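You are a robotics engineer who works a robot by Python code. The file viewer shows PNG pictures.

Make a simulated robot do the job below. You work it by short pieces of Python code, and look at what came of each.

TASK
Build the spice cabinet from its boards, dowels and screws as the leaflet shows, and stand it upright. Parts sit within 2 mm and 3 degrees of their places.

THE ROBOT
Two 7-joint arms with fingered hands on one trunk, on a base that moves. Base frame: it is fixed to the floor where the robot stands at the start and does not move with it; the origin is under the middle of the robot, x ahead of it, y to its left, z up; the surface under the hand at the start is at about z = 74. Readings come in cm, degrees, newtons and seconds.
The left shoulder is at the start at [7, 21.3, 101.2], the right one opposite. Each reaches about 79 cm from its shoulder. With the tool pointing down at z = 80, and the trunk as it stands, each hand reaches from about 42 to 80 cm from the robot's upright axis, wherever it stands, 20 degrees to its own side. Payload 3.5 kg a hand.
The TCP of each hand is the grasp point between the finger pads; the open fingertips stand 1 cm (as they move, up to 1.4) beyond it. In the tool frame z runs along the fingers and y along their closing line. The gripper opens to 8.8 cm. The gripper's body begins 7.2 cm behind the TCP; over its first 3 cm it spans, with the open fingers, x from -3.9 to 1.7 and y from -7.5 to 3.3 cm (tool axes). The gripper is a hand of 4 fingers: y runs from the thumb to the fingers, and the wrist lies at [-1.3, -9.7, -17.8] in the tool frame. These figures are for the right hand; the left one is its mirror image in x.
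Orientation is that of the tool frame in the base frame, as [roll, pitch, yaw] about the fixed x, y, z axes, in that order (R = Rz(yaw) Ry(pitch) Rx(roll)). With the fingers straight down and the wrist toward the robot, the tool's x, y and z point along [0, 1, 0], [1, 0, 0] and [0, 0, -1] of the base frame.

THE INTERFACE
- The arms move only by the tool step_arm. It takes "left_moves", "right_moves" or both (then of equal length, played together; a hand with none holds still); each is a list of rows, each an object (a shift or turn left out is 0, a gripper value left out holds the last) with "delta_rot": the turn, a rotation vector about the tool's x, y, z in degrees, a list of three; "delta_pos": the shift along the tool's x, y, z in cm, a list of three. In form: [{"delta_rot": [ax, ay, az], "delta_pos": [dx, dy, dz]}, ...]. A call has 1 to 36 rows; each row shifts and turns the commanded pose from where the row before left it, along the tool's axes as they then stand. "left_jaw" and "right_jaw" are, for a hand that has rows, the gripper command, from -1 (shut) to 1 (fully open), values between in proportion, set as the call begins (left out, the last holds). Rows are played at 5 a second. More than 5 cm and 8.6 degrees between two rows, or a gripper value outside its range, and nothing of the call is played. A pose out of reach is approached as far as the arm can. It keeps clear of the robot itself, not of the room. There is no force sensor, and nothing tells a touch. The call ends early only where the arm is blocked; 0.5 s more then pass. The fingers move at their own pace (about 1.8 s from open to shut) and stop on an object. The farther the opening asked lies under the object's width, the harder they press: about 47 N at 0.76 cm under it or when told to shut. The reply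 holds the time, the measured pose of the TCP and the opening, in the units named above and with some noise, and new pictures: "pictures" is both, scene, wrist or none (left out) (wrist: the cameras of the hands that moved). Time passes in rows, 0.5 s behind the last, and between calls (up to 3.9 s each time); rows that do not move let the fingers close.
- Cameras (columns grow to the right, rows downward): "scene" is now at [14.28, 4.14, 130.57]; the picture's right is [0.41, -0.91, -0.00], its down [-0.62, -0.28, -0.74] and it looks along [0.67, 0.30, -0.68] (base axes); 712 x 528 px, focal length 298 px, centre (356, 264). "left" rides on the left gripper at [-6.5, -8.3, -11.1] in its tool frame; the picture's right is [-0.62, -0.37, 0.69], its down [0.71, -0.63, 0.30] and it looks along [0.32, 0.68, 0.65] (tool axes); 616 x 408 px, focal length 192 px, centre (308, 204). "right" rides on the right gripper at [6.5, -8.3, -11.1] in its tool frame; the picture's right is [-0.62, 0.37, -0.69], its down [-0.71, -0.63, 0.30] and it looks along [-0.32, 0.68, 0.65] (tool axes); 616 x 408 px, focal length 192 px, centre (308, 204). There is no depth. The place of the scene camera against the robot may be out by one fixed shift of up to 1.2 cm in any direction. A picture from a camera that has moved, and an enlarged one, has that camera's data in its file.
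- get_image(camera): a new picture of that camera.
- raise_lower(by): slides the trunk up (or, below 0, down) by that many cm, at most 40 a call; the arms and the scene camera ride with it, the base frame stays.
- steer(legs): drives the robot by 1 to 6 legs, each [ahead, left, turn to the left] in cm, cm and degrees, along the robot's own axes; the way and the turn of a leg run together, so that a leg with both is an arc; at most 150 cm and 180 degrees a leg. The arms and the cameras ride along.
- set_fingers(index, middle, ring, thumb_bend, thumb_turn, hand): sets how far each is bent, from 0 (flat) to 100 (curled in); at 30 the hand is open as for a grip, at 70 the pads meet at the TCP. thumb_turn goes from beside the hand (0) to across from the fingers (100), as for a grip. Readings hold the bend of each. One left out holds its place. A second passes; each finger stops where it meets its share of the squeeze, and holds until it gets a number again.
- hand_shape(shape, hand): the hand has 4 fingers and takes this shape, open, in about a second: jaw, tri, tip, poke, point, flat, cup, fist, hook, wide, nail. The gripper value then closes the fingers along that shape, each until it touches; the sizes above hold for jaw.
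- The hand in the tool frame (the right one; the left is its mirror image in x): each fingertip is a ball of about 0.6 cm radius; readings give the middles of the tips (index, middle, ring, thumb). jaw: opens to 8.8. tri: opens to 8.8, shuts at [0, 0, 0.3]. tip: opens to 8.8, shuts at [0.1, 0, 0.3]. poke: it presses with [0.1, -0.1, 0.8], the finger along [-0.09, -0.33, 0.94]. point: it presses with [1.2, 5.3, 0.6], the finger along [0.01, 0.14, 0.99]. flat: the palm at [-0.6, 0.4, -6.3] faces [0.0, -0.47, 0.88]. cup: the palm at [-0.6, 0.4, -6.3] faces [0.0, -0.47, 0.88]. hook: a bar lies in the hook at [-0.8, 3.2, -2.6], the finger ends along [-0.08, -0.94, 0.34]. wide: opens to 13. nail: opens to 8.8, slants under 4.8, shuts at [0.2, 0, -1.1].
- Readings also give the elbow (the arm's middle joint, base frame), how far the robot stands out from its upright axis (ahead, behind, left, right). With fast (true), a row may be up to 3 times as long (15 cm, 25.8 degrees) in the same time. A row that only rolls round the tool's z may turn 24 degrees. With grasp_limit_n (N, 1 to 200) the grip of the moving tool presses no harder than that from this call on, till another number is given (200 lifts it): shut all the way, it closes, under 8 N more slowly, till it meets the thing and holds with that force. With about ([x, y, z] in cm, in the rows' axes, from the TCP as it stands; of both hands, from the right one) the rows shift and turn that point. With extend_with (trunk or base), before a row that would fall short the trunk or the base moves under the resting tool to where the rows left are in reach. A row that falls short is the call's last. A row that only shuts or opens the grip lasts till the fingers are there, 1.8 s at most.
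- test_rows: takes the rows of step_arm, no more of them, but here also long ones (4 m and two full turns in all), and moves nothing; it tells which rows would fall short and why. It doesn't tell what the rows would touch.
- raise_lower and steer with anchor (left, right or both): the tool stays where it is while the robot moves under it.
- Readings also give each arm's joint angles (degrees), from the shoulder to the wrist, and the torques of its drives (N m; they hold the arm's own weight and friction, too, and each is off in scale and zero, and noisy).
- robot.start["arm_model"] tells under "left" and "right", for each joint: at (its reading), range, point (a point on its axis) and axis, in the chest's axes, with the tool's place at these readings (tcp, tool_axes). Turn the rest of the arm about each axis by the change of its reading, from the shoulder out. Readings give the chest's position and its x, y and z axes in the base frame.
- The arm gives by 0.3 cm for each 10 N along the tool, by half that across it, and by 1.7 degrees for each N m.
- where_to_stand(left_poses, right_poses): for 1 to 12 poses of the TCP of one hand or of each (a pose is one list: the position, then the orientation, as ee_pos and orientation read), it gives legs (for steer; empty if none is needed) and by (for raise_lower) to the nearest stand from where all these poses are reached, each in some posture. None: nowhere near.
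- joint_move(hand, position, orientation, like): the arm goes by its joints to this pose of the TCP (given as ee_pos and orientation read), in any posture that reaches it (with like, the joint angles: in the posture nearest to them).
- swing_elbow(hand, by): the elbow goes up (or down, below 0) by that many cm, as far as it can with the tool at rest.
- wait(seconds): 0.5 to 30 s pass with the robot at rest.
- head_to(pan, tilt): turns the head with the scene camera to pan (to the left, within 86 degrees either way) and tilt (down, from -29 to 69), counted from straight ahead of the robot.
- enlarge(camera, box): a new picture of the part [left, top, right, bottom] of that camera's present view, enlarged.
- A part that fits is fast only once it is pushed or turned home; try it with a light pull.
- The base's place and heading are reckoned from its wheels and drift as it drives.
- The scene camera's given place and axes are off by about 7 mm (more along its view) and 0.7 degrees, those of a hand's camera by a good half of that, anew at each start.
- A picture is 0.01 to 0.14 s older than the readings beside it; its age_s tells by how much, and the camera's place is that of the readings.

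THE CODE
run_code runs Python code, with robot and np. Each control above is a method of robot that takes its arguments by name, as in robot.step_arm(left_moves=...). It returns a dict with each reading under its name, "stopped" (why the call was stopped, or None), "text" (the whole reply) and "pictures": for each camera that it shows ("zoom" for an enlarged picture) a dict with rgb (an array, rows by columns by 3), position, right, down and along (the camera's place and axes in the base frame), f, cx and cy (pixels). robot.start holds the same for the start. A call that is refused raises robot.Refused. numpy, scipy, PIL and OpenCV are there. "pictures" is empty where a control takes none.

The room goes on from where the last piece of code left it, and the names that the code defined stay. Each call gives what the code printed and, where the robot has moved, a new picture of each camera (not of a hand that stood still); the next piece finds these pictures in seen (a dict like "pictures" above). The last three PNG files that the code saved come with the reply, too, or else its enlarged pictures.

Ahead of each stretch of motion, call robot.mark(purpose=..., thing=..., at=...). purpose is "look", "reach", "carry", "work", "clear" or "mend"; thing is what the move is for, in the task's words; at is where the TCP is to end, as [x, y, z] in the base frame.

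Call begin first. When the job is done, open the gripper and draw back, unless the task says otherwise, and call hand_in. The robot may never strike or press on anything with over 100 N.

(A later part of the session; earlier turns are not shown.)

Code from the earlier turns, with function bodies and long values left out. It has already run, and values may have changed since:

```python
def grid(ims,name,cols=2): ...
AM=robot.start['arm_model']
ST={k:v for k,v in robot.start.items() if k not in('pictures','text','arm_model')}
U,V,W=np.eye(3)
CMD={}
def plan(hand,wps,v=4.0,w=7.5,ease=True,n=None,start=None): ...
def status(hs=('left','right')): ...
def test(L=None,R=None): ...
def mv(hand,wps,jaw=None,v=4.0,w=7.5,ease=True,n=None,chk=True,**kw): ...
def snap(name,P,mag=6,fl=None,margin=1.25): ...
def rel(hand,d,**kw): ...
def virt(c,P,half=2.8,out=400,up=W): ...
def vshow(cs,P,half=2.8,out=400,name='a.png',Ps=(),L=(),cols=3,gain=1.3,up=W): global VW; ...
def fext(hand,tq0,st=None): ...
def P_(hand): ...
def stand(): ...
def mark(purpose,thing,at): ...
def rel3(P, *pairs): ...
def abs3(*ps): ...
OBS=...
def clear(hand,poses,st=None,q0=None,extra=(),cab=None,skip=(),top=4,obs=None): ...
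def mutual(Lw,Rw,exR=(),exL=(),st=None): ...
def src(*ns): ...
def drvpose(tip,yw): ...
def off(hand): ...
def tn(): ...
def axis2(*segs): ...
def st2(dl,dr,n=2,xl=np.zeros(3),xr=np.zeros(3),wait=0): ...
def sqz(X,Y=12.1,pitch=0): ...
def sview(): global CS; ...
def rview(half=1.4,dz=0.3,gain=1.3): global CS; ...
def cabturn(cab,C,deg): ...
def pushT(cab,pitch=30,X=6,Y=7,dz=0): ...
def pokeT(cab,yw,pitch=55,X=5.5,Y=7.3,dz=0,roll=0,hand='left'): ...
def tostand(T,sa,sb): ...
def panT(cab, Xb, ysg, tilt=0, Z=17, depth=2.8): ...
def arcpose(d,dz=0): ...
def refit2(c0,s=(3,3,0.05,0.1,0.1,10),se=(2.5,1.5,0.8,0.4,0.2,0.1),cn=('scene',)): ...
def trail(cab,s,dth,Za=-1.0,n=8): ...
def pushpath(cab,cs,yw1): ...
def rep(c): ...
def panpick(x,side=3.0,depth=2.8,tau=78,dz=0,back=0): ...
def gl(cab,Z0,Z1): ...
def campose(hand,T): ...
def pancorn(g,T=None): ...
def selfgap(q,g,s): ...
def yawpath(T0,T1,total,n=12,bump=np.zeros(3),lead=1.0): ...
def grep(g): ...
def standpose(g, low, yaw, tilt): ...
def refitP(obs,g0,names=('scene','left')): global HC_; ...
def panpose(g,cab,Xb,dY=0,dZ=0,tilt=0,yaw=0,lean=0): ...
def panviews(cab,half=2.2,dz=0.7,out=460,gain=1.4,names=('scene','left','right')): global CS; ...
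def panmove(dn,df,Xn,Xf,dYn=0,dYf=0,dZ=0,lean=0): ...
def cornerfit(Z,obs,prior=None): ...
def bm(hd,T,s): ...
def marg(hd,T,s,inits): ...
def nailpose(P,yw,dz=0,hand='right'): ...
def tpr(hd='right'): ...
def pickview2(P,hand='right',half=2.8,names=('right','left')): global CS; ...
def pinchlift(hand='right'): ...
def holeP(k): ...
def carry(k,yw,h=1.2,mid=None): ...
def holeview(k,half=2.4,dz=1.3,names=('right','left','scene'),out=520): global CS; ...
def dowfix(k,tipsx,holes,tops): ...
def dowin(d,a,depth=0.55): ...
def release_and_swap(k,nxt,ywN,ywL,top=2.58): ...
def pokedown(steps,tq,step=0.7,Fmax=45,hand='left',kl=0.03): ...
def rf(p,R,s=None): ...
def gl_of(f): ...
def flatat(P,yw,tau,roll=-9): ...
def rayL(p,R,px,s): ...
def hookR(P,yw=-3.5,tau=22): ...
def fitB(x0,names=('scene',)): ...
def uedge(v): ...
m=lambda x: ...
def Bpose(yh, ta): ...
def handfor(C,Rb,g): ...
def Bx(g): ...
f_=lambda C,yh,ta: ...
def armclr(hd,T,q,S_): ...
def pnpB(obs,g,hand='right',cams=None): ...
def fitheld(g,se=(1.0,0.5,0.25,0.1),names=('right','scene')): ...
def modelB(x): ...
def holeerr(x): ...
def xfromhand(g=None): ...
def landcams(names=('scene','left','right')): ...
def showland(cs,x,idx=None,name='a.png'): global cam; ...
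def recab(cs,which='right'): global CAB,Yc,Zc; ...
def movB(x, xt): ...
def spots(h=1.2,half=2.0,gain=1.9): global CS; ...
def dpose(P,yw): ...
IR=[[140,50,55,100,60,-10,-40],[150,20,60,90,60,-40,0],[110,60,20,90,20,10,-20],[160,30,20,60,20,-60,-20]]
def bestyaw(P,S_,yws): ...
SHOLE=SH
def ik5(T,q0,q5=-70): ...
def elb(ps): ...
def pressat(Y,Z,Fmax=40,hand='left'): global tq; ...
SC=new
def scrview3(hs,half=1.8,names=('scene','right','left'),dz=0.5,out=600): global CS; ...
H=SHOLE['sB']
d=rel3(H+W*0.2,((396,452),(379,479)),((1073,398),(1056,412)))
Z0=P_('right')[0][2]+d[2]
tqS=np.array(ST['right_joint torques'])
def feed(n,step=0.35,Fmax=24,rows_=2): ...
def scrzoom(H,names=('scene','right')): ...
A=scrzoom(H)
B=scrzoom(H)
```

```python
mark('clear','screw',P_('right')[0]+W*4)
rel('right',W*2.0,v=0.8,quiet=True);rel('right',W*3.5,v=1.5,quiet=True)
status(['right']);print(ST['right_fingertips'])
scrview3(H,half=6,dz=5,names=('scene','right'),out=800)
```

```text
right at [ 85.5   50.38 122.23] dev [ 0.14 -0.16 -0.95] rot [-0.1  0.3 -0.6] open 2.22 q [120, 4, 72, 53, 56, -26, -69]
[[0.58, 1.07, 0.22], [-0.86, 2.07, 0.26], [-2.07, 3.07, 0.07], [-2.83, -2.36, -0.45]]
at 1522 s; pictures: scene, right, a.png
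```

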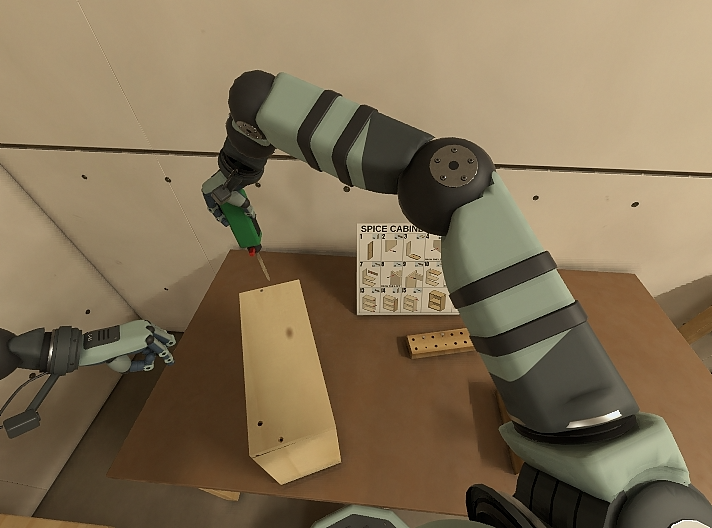

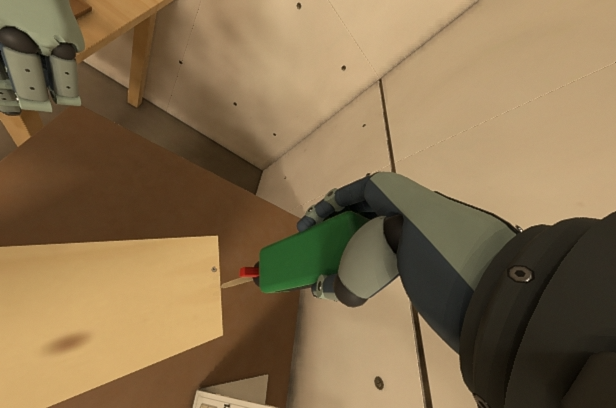

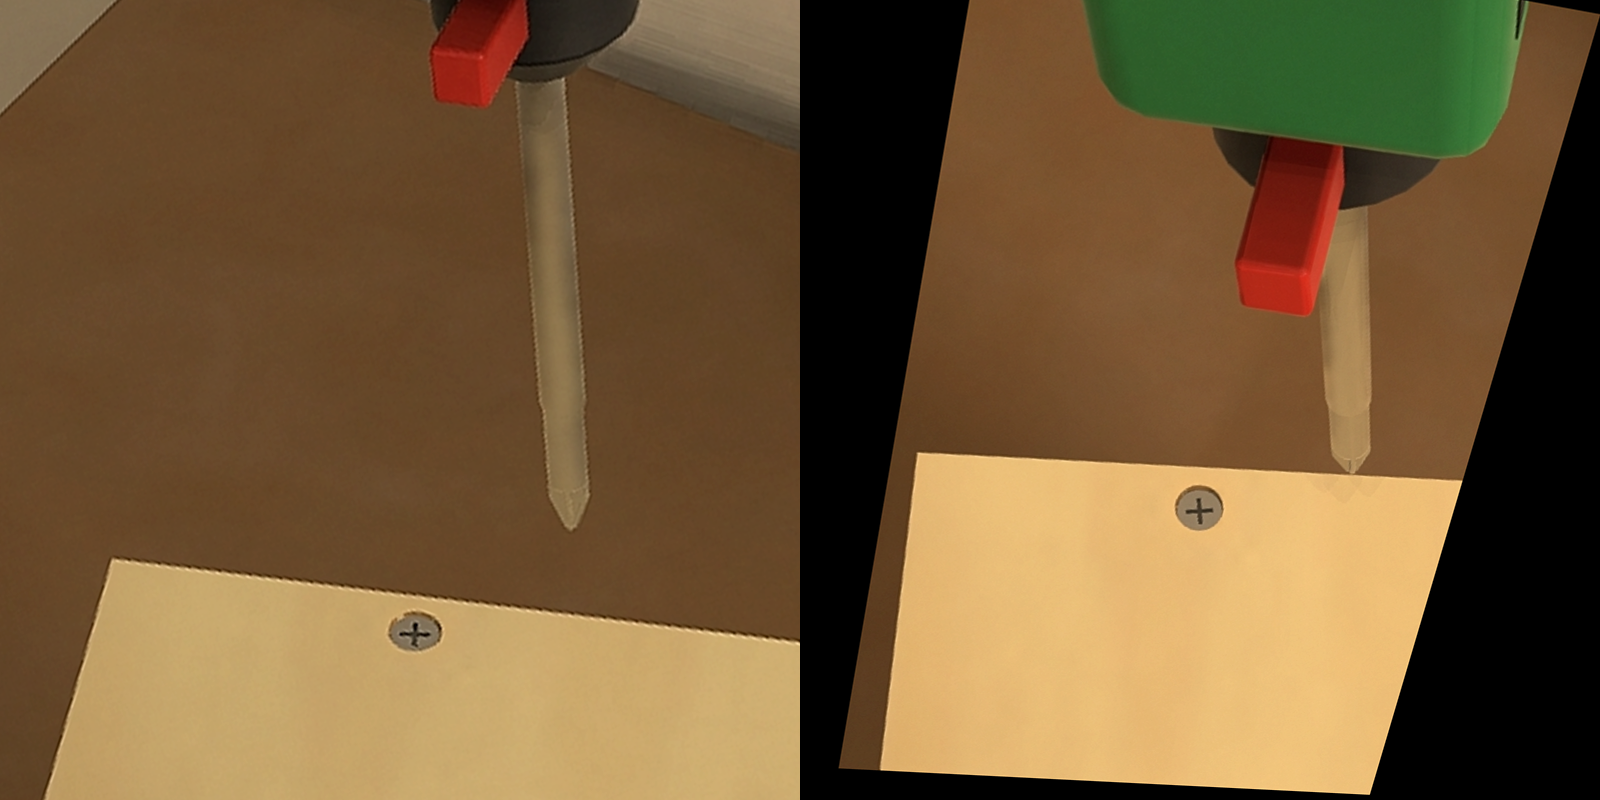

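```python
tip=abs3((571,530),(1352,473));p,R=P_('right');print('BT',R.T@(tip-p))
ax=axis2(((541,85),(569,490)),((1345,320),(1352,470)));print('BA',R.T@(-ax))
Pm=p-W*5
CS=[snap(n,np.array([p+W*8,p-W*19,Pm+V*6,Pm-V*6,Pm+U*6,Pm-U*6])) for n in ('scene','right','left')]
vshow(CS,Pm,half=13,out=900,cols=2,gain=1.6)
```

```text
abs (array([ 86.66,  47.37, 104.92]), array([0.11, 0.11]))
BT [-2.2  -2.25 17.33]
axis [0.08 0.14 0.99]
BA [ 0.02 -0.15  0.99]
at 1522 s; pictures: a.png
```

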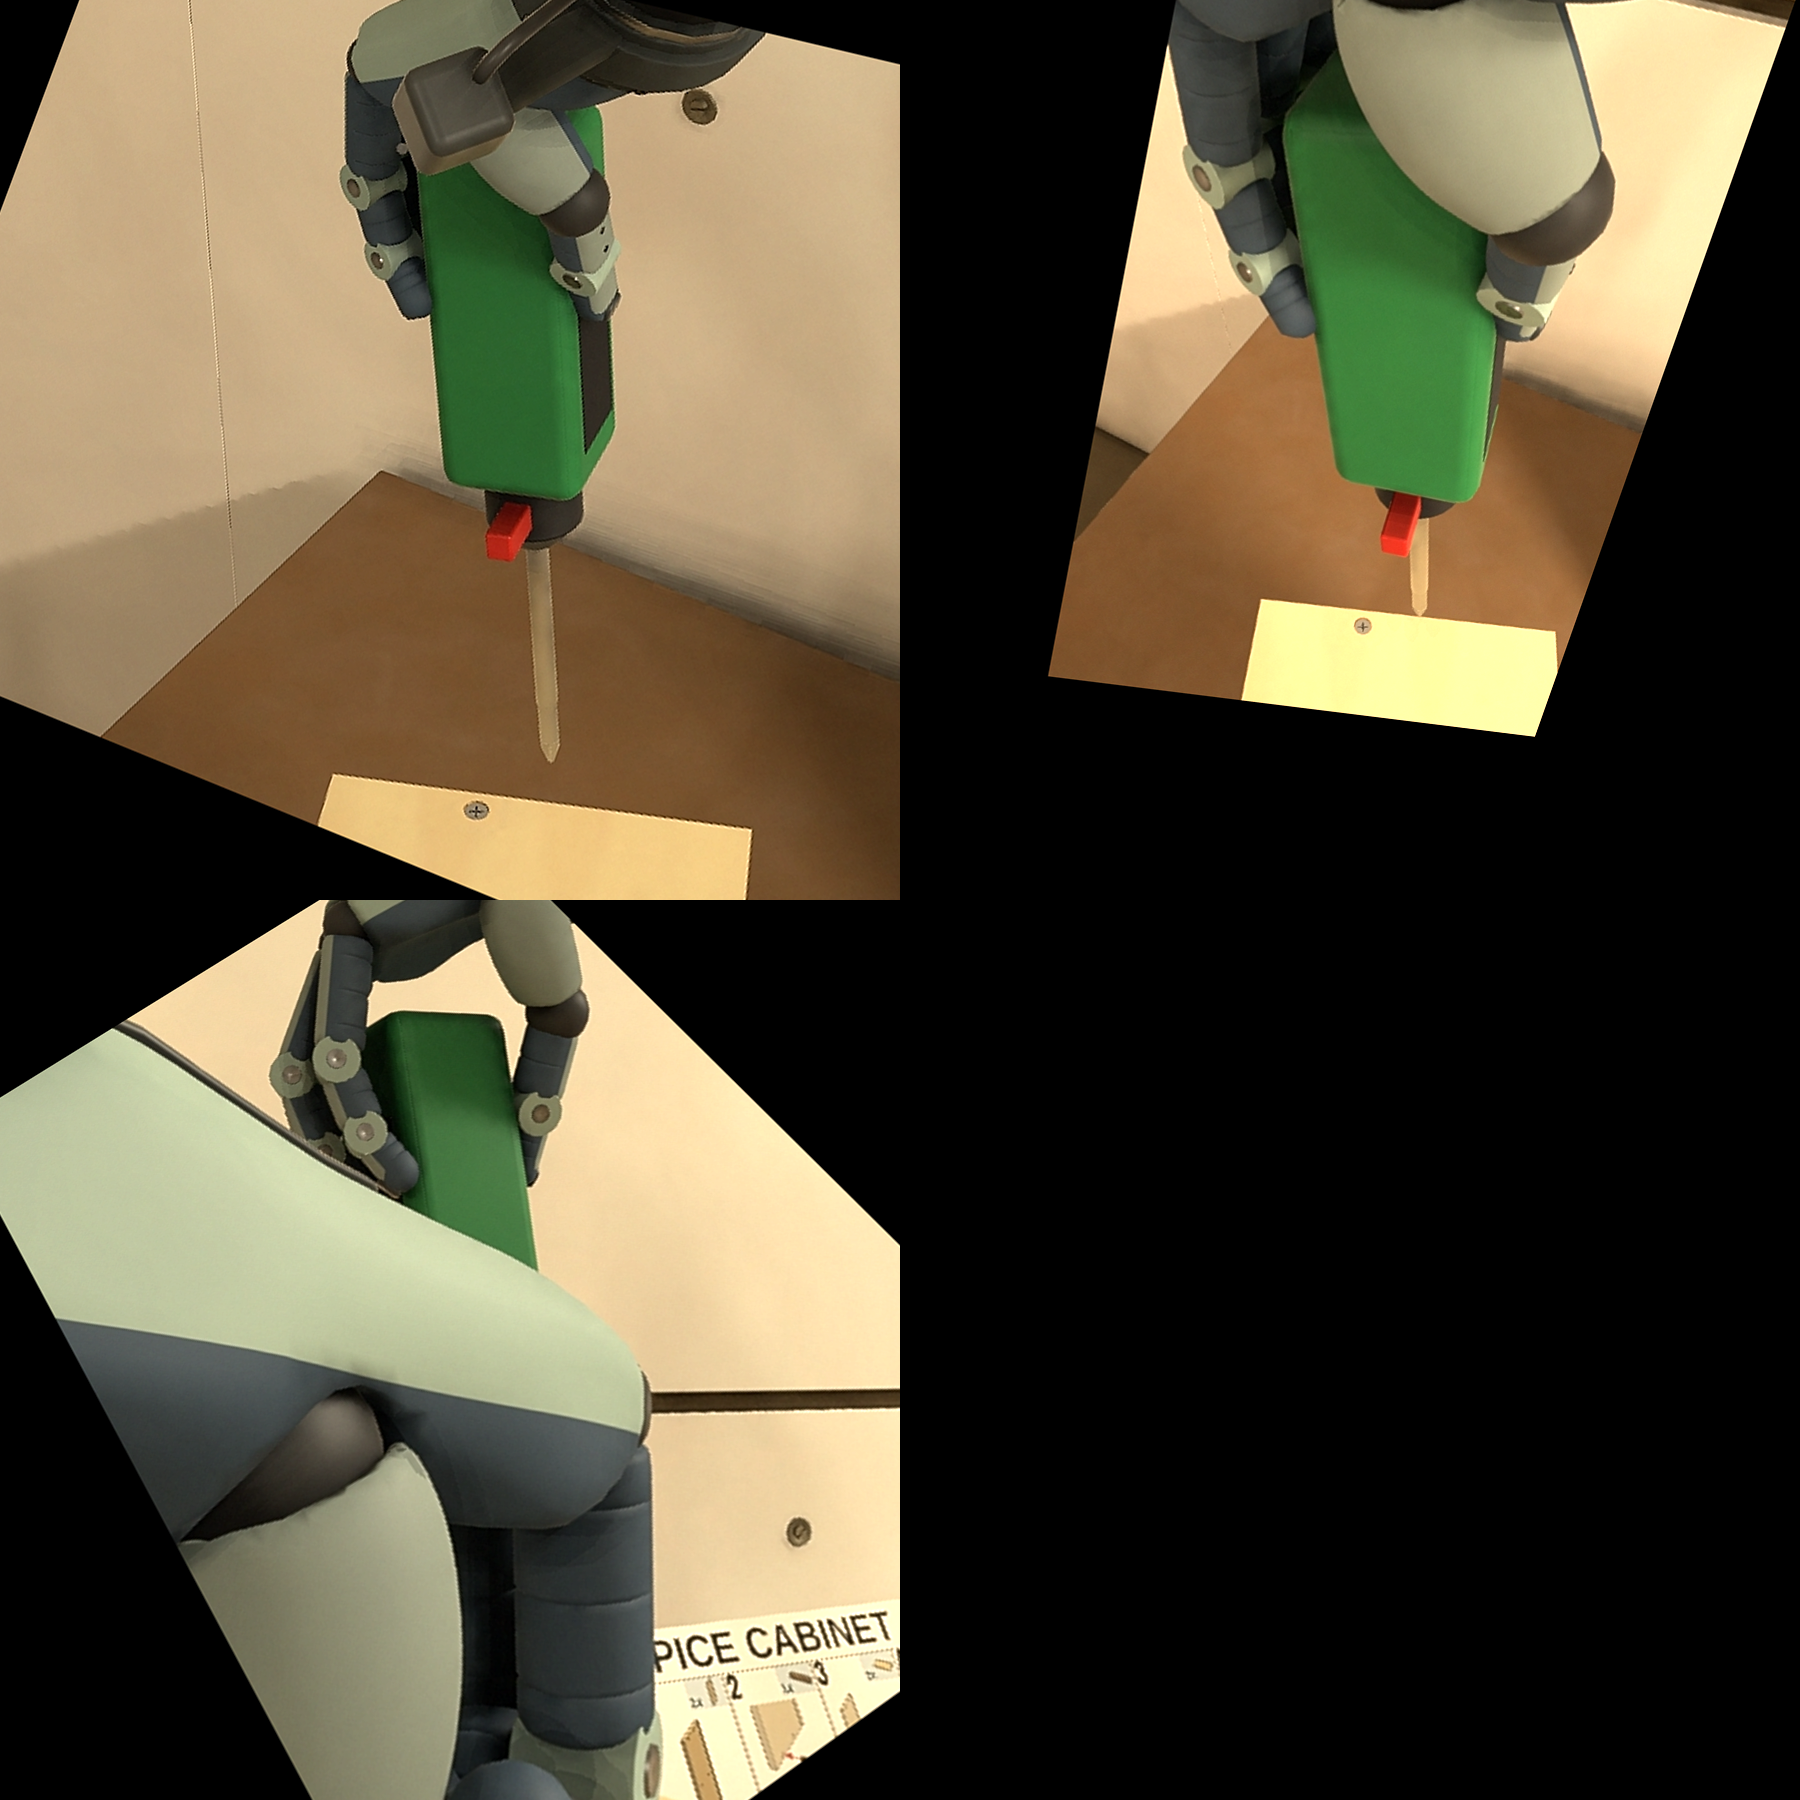

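```python
ax=axis2(((506,1050),(538,1268)),((538,552),(550,745)),((420,180),(445,470)),((1285,140),(1336,470)))
BA=R.T@(-ax);BT=R.T@(tip-p);print(BA,BT,BT-BA*BT[2]/BA[2])
hs=SC['f3']
for yw in (30,40,50): print(yw,marg('right',drvpose(hs+W*0,yw),stand(),IR)[0])
for k in ('sT','sR'):
    print(k,[(yw,round(marg('right',drvpose(SHOLE[k]+W*1,yw),stand(),IR)[0])) for yw in range(80,200,10)])
```

```text
axis [0.06 0.13 0.99]
[ 0.01 -0.14  0.99] [-2.2  -2.25 17.33] [-2.38  0.13  0.  ]
30 35
40 38
50 42
sT [(80, -99), (90, -99), (100, 1), (110, 4), (120, 7), (130, 11), (140, 15), (150, 20), (160, 25), (170, 30), (180, 34), (190, 35)]
sR [(80, 9), (90, 9), (100, 11), (110, 13), (120, 17), (130, 21), (140, 25), (150, 30), (160, 36), (170, 41), (180, 37), (190, 31)]
at 1522 s; pictures: none, as the robot has not moved
```

```python
print([(yw,round(marg('right',drvpose(hs,yw),stand(),IR)[0])) for yw in range(40,170,10)])
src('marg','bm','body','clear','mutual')
print(IR, AM['right']['range'])
```

```text
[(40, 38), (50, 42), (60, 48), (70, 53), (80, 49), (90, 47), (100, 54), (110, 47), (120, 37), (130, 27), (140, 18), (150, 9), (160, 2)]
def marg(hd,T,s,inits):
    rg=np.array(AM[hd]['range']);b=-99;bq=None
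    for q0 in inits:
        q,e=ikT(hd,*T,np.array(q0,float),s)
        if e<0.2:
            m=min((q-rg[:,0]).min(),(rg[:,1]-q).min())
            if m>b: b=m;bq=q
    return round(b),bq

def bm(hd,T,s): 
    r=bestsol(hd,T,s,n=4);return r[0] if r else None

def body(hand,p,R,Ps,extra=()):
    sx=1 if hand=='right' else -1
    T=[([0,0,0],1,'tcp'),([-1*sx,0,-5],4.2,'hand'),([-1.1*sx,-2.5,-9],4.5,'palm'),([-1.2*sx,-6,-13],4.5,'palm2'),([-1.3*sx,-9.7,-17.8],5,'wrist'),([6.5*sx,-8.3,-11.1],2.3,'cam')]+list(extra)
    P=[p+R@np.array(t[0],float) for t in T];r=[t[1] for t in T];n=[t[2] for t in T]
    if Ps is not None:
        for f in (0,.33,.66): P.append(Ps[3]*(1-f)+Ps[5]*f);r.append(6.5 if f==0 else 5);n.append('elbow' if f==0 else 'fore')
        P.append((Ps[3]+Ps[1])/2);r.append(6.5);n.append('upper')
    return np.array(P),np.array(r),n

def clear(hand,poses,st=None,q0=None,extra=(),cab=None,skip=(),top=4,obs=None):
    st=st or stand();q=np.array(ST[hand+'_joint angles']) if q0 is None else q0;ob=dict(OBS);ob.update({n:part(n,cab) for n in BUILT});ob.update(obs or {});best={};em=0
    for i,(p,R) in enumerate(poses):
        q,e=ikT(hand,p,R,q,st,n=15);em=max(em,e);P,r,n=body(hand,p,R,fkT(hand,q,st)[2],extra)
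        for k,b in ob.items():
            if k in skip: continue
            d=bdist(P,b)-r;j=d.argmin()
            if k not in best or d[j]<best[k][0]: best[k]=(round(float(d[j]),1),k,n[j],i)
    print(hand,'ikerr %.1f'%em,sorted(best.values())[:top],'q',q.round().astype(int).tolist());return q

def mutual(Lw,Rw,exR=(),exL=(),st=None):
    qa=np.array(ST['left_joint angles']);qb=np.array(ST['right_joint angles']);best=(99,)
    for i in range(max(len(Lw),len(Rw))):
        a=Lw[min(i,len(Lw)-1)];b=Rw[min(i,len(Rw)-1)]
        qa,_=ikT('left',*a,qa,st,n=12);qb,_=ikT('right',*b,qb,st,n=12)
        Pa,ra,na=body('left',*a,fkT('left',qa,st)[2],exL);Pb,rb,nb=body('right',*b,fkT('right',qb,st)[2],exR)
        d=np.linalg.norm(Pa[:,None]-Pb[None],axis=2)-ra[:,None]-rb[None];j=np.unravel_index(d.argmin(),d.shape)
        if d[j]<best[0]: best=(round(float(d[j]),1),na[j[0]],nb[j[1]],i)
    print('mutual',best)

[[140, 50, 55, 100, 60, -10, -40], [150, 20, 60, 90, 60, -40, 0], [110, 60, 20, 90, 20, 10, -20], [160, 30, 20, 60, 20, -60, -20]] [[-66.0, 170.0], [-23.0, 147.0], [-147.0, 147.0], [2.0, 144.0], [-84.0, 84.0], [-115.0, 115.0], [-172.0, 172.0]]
at 1522 s; pictures: none, as the robot has not moved
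```

```python
T=drvpose(hs+W*2.0,110);o=off('right');p0,R0=CMD['right']
Rm=lambda yw:drvpose(hs,yw)[1]
wps=[(np.array([86.5,42,124.]),Rm(76)),(np.array([88,26,121.]),Rm(88)),(np.array([91,10,109.]),Rm(102)),(T[0]-np.array([-.5,0,-.75])+W*3,T[1]),(T[0]-np.array([-.5,0,-.75]),T[1])]
ps=plan('right',wps,3.2)
ex=[(BT,0.5,'bit'),(BT*0.5,2.5,'drv')]
q=clear('right',ps,extra=ex);print(test(R=ps))
T2=drvpose(SHOLE['sT']+W*5,170)
wp2=[(T[0]+W*5,T[1]),(np.array([80,9,118.]),Rm(125)),(np.array([66,22,126.5]),Rm(150)),(T2[0]+W*1.5,T2[1])]
ps2=plan('right',wp2,3.2,start=T)
q2=clear('right',ps2,q0=q,extra=ex+[(BT+BA*3,0.3,'screw')]);mutual([P_('left')],ps+ps2,exR=ex)
test(R=ps+ps2)
```

```text
right ikerr 0.0 [(1.8, 'rack', 'bit', 20), (3.3, 'leaf', 'palm', 20), (3.4, 'B', 'bit', 0), (4.9, 'bot', 'bit', 0)] q [117, 60, 8, 65, -10, -71, -119]
test: every row is in reach
True
right ikerr 0.0 [(0.1, 'rack', 'screw', 0), (3.2, 'B', 'screw', 20), (4.3, 'leaf', 'palm', 0), (4.7, 'top', 'screw', 20)] q [150, 17, 43, 109, -30, -67, -77]
mutual (18.1, 'hand', 'drv', 0)
test: every row is in reach
at 1522 s; pictures: scene
```

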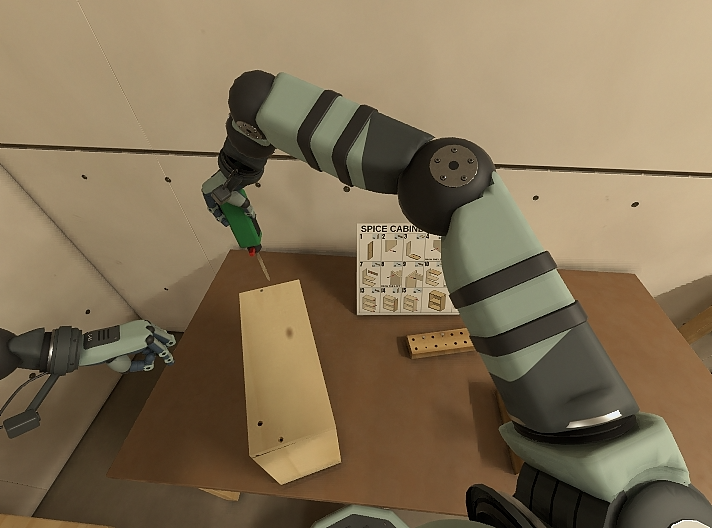

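```python
T=drvpose(hs+W*2.0,100)
wps=[(np.array([86.5,42,124.]),Rm(75)),(np.array([88,26,121.]),Rm(84)),(np.array([90.5,10,109.]),Rm(94)),(T[0]-np.array([-.4,0,-.75])+W*3,T[1]),(T[0]-np.array([-.4,0,-.75]),T[1])]
ps=plan('right',wps,3.2);clear('right',ps+[drvpose(hs-W*1,100)],extra=ex);print(OBS['leaf'])
mark('reach','screw in the rack',T[0])
mv('right',wps,v=3.2)
status(['right']);print(ST['right_fingertips'])
scrview3(hs,half=3.5,dz=1.5,names=('scene','right'),out=700)
```

```text
right ikerr 0.0 [(-0.5, 'rack', 'bit', 21), (2.8, 'table', 'bit', 21), (3.4, 'B', 'bit', 0), (3.6, 'leaf', 'palm2', 21)] q [114, 66, 16, 70, 1, -59, -123]
(array([101., -15.,  74.]), array([[1., 0., 0.],
       [0., 1., 0.],
       [0., 0., 1.]]), array([14., 44., 30.]))
right at [90.99  1.25 97.62] dev [-0.42 -0.13 -0.98] rot [ 0.2  0.4 -0.3] open 2.2 q [107, 72, 49, 68, 47, -56, -152]
right at [90.99  1.25 97.62] dev [-0.42 -0.13 -0.98] rot [ 0.2  0.4 -0.3] open 2.2 q [107, 72, 49, 68, 47, -56, -152]
[[0.64, 1.11, 0.24], [-0.71, 1.85, 0.34], [-2.07, 3.07, 0.07], [-2.66, -2.51, -0.47]]
at 1527 s; pictures: scene, right, a.png
```

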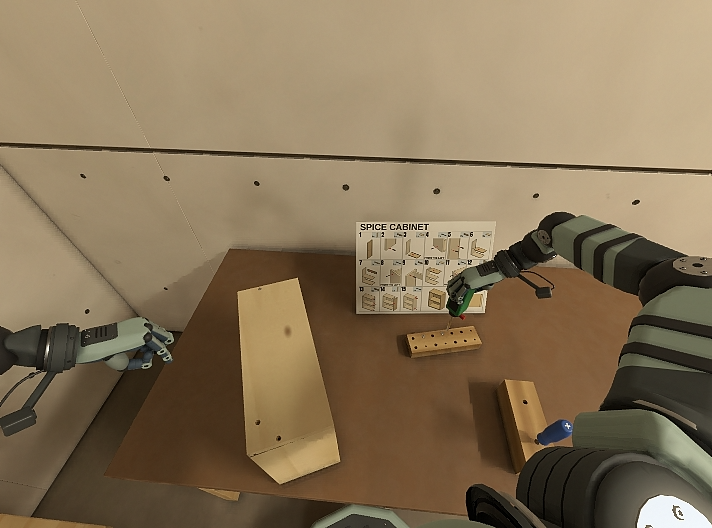

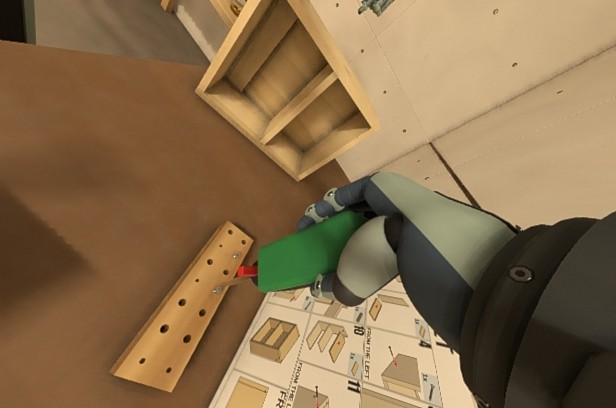

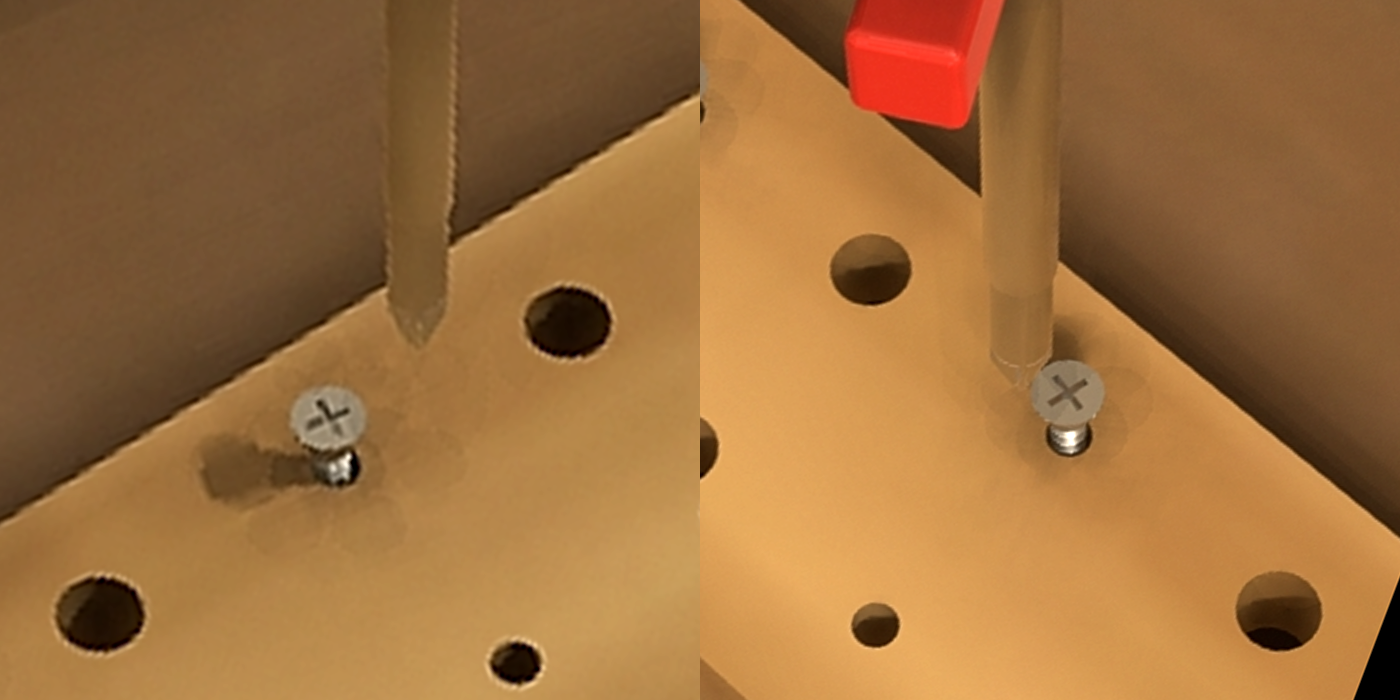

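```python
tip=abs3((417,347),(1021,389));ax=axis2(((422,0),(417,300)),((1020,140),(1021,350)))
p,R=P_('right');BA=R.T@(-ax);BT=R.T@(tip-p);print(BA,BT)
d=rel3(hs+W*1,((417,347),(328,417)),((1021,389),(1067,393)))
mv('right',[CMD['right'][0]+np.array([d[0],d[1],d[2]*0.4]),CMD['right'][0]+d+W*0.5],v=0.7,quiet=True)
scrview3(hs,names=('scene','right'),dz=0.3,out=700,half=1.5)
```

```text
abs (array([92.71,  1.44, 80.51]), array([0.01, 0.01]))
axis [ 0.   -0.01  1.  ]
[ 0.01 -0.13  0.99] [-1.67 -2.5  16.93]
rel [ 0.93  0.6  -2.12] res [-0.01 -0.01 -0.01  0.02]
at 1528 s; pictures: scene, right, a.png
```

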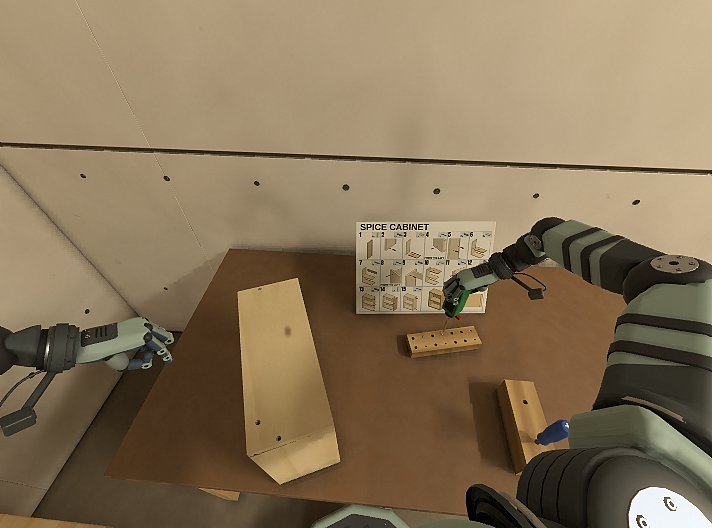

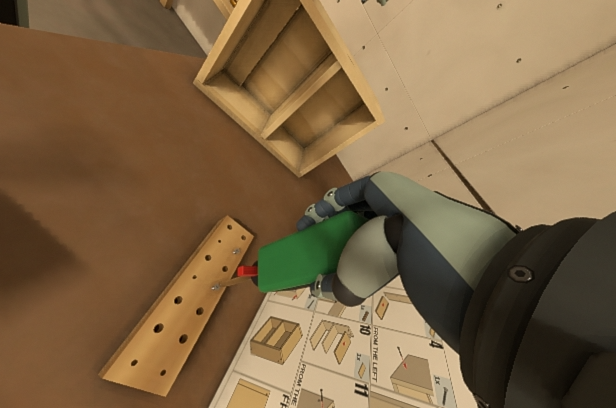

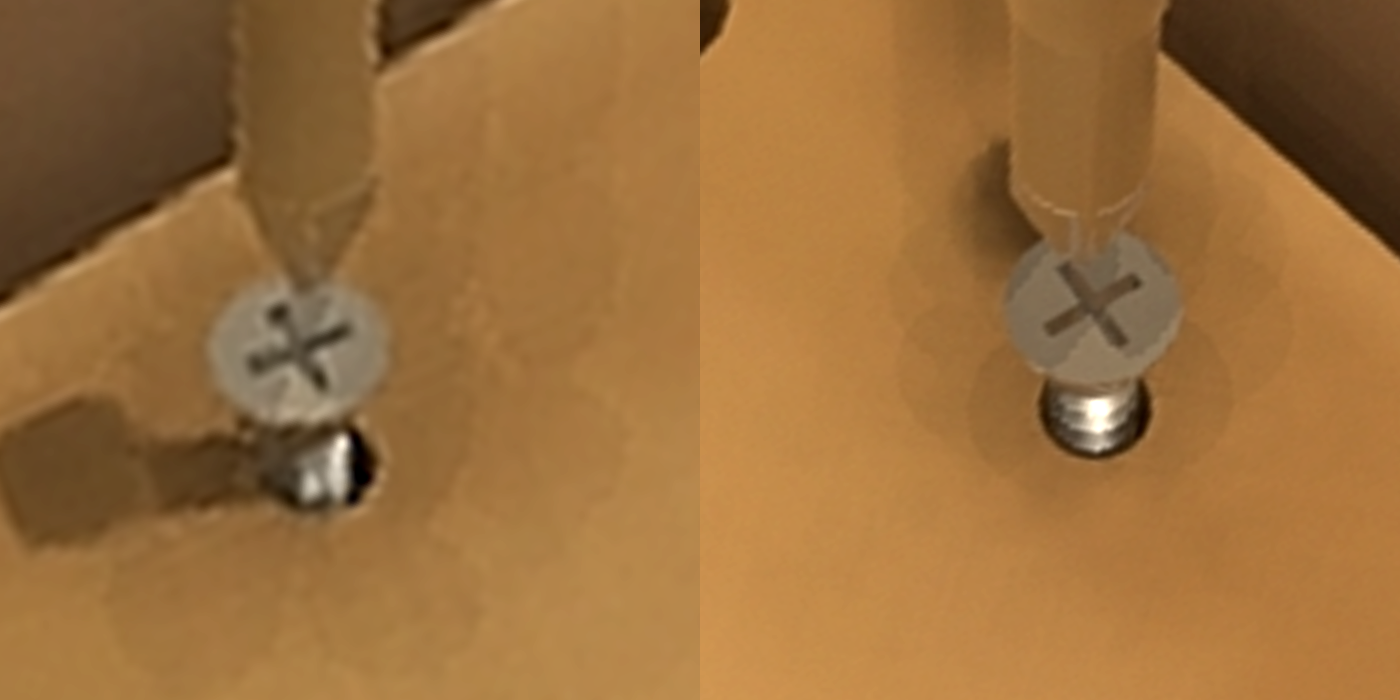

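```python
d=rel3(hs+W*0.3,((308,290),(299,350)),((1085,262),(1092,305)))
def pickscrew(d,Fs=9):
    mark('work','screw in the rack',P_('right')[0]+d)
    z0=P_('right')[0][2]
    rel('right',np.array([d[0],d[1],d[2]+0.25]),n=2,quiet=True)
    tq=np.array(ST['right_joint torques'])
    for i in range(8):
        rel('right',-W*0.25,n=1,quiet=True);F=fext('right',tq);print(i,(P_('right')[0][2]-z0-d[2]).round(2),F)
        if F[2]>Fs: break
pickscrew(d)
scrview3(hs,names=('scene','right'),dz=0.3,out=700,half=1.5)
```

```text
rel [ 0.05  0.02 -0.51] res [ 0.  0.  0. -0.]
0 -0.13 [-0.18  0.05 -0.54]
1 -0.2 [0.12 0.19 1.37]
2 -0.16 [ 0.32 -0.14  6.54]
3 -0.48 [-0.02  0.06  7.3 ]
4 -0.51 [-0.06  0.25 10.76]
at 1532 s; pictures: scene, right, a.png
```

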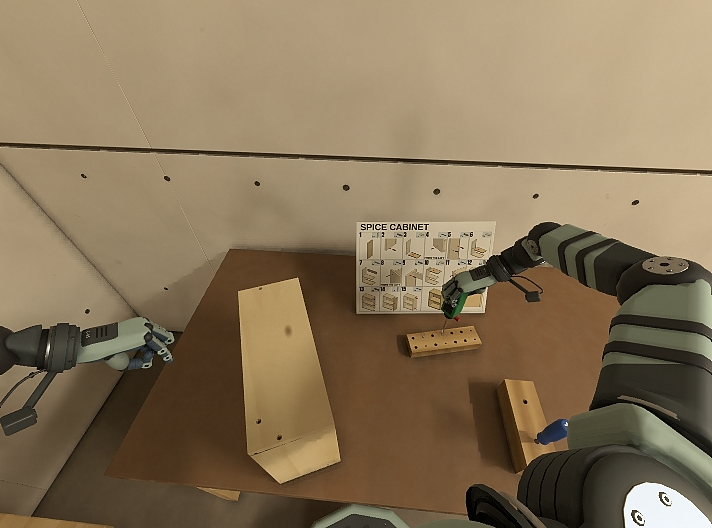

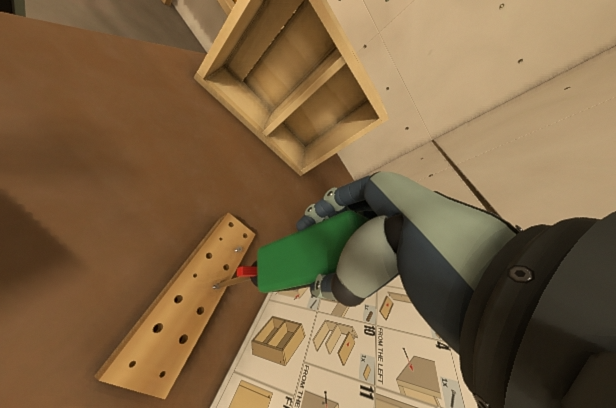

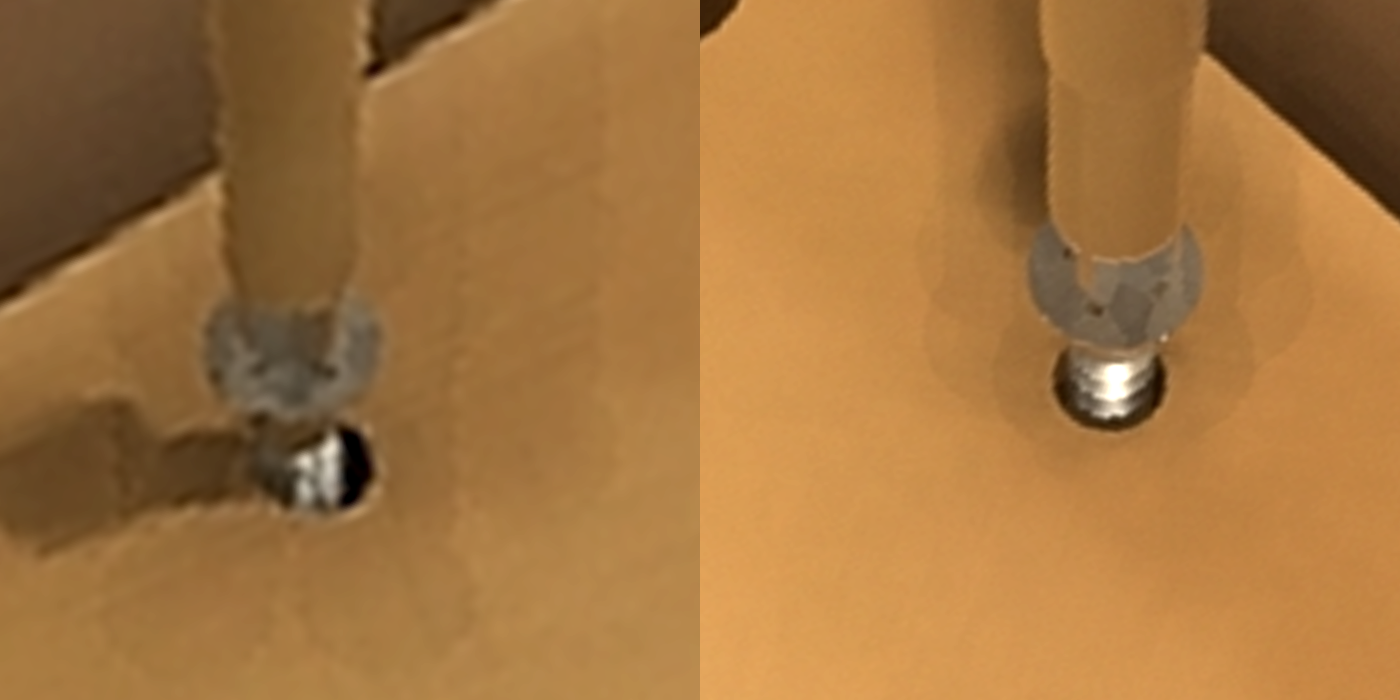

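```python
mark('carry','screw',P_('right')[0]+W*4)
c=CMD['right'][0]
mv('right',[c+np.array([-0.03,-0.08,0.9]),c+np.array([-0.03,-0.1,4.2])],v=0.8,quiet=True)
status(['right'])
scrview3(hs+W*2.5,names=('scene','right'),dz=0.0,out=600,half=3.5)
T2=drvpose(SHOLE['sT']+W*(3.05+1.8),170)
wp2=[(CMD['right'][0]+W*3+np.array([-0.5,0,0]),CMD['right'][1]),(np.array([82,8,117.]),Rm(120)),(np.array([67,21,126.5]),Rm(148)),(T2[0]+W*2+np.array([1.5,-2.5,0]),Rm(166)),(T2[0]+W*0.8,T2[1])]
ps2=plan('right',wp2,3.0)
q2=clear('right',ps2,extra=ex+[(BT+BA*3,0.3,'screw')]);mutual([P_('left')],ps2,exR=ex)
test(R=ps2+[(T2[0]-W*6,T2[1])])
```

```text
right at [91.96  1.82 98.79] dev [-0.4  -0.08 -0.88] rot [ 0.1  0.4 -0.4] open 2.18 q [108, 69, 47, 66, 47, -58, -150]
right ikerr 0.7 [(2.1, 'rack', 'screw', 0), (2.3, 'B', 'screw', 22), (3.8, 'top', 'screw', 22), (3.9, 'leaf', 'hand', 0)] q [129, 26, 81, 109, 30, -66, -104]
mutual (17.6, 'hand', 'drv', 22)
test: every row is in reach
at 1534 s; pictures: scene, right, a.png
```

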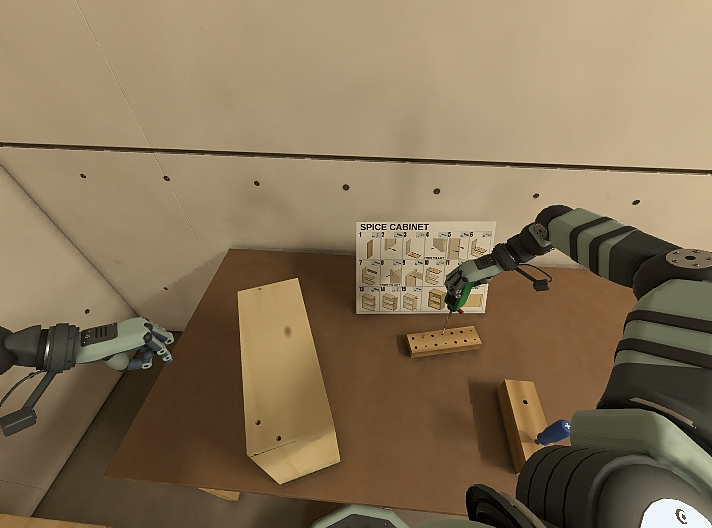

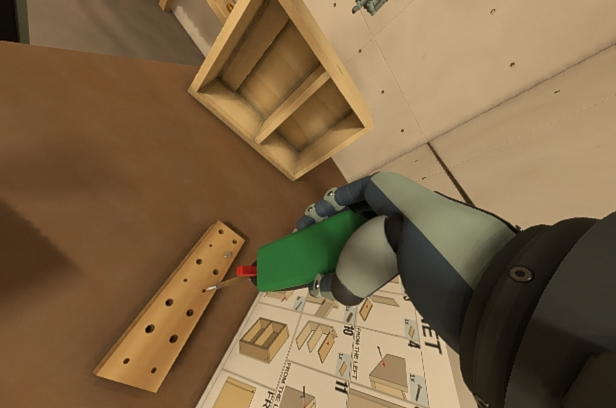

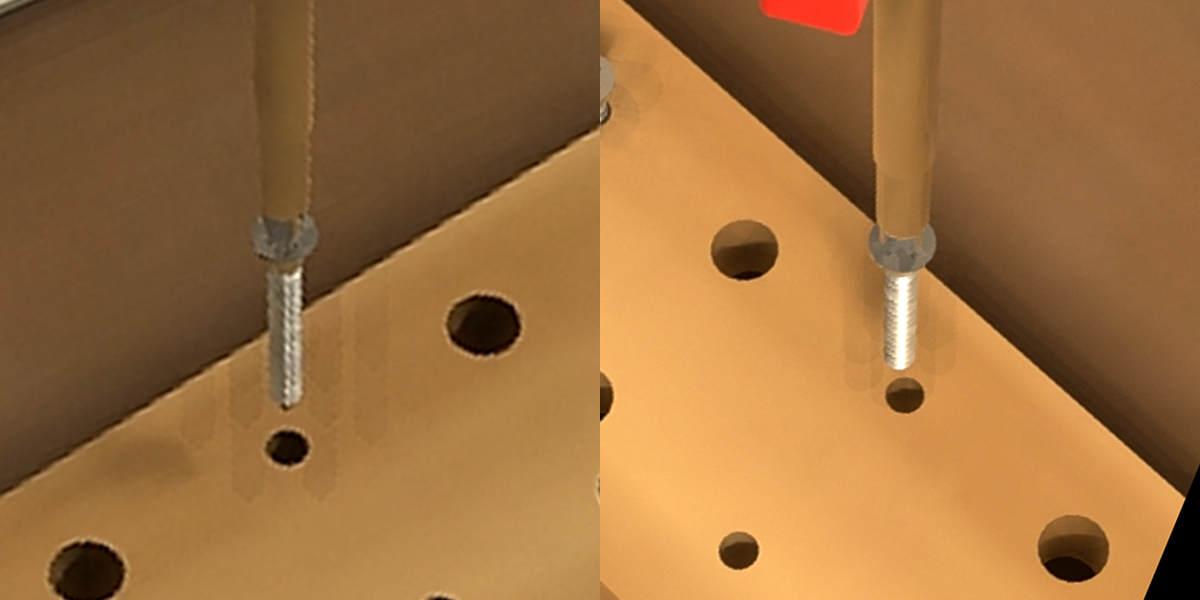

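```python
H=SHOLE['sT'];mark('carry','screw',T2[0])
mv('right',wp2,v=3.0,w=6)
status(['right']);print(ST['right_fingertips'])
scrview3(H,half=4,dz=2.0)
```

```text
right at [ 55.62  34.86 124.1 ] dev [-0.02  0.11 -0.82] rot [-0.2  0.5 -0.7] open 2.16 q [130, 26, 78, 110, 27, -65, -102]
right at [ 55.62  34.86 124.1 ] dev [-0.02  0.11 -0.82] rot [-0.2  0.5 -0.7] open 2.16 q [130, 26, 78, 110, 27, -65, -102]
[[0.65, 1.12, 0.23], [-0.77, 1.85, 0.33], [-2.0, 2.76, 0.03], [-2.54, -2.5, -0.41]]
at 1540 s; pictures: scene, right, a.png
```

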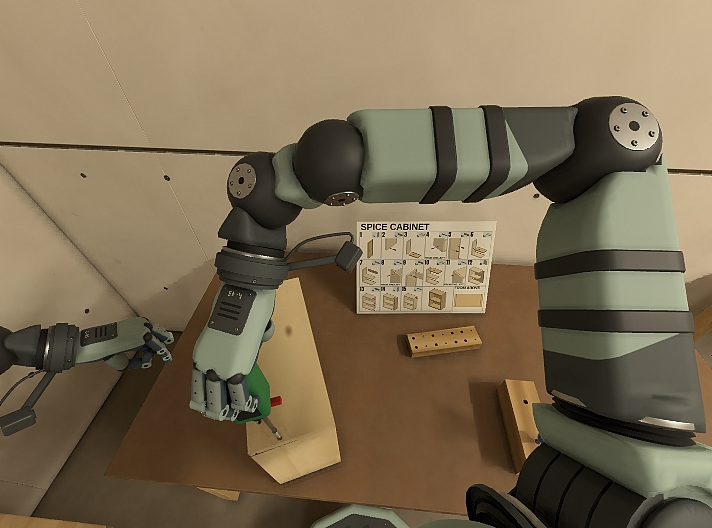

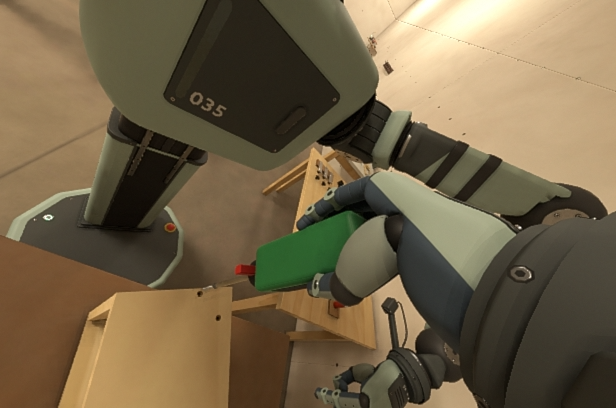

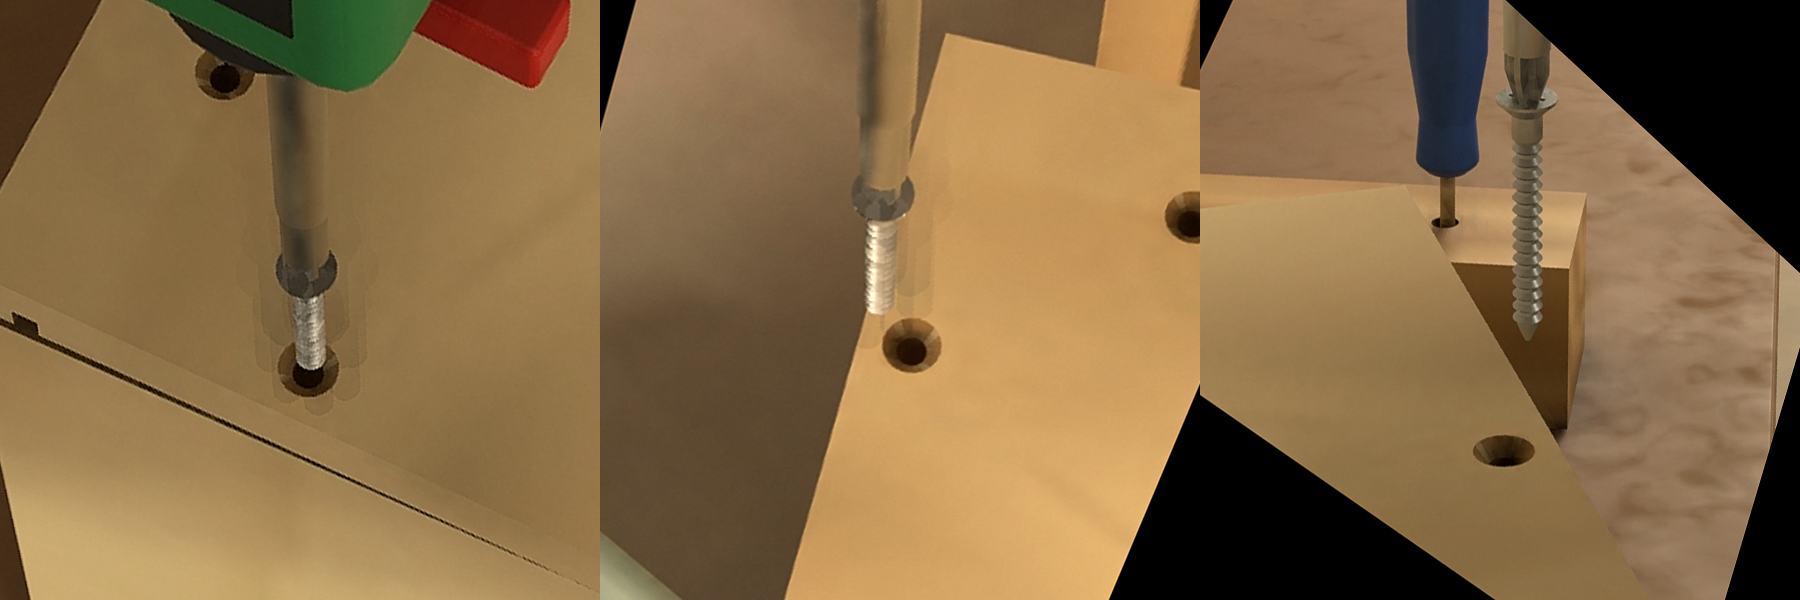

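```python
d=rel3(H+W*1,((312,366),(308,368)),((878,312),(912,345)),((1527,341),(1503,451)))
ax=axis2(((297,90),(312,360)),((889,0),(879,305)),((1527,20),(1527,335)))
c=CMD['right'][0]
mv('right',[c+np.array([d[0],d[1],d[2]*0.5]),c+d+W*0.15],v=0.7,quiet=True)
status(['right'])
scrview3(H,half=2.2,dz=1.2)
```

```text
rel [ 0.28  0.41 -1.49] res [ 0.    0.01  0.   -0.01 -0.01 -0.  ]
axis [0.   0.03 1.  ]
right at [ 56.02  35.34 122.77] dev [ 0.1   0.18 -0.81] rot [-0.2  0.5 -0.7] open 2.16 q [129, 26, 76, 110, 26, -64, -104]
at 1541 s; pictures: scene, right, a.png
```

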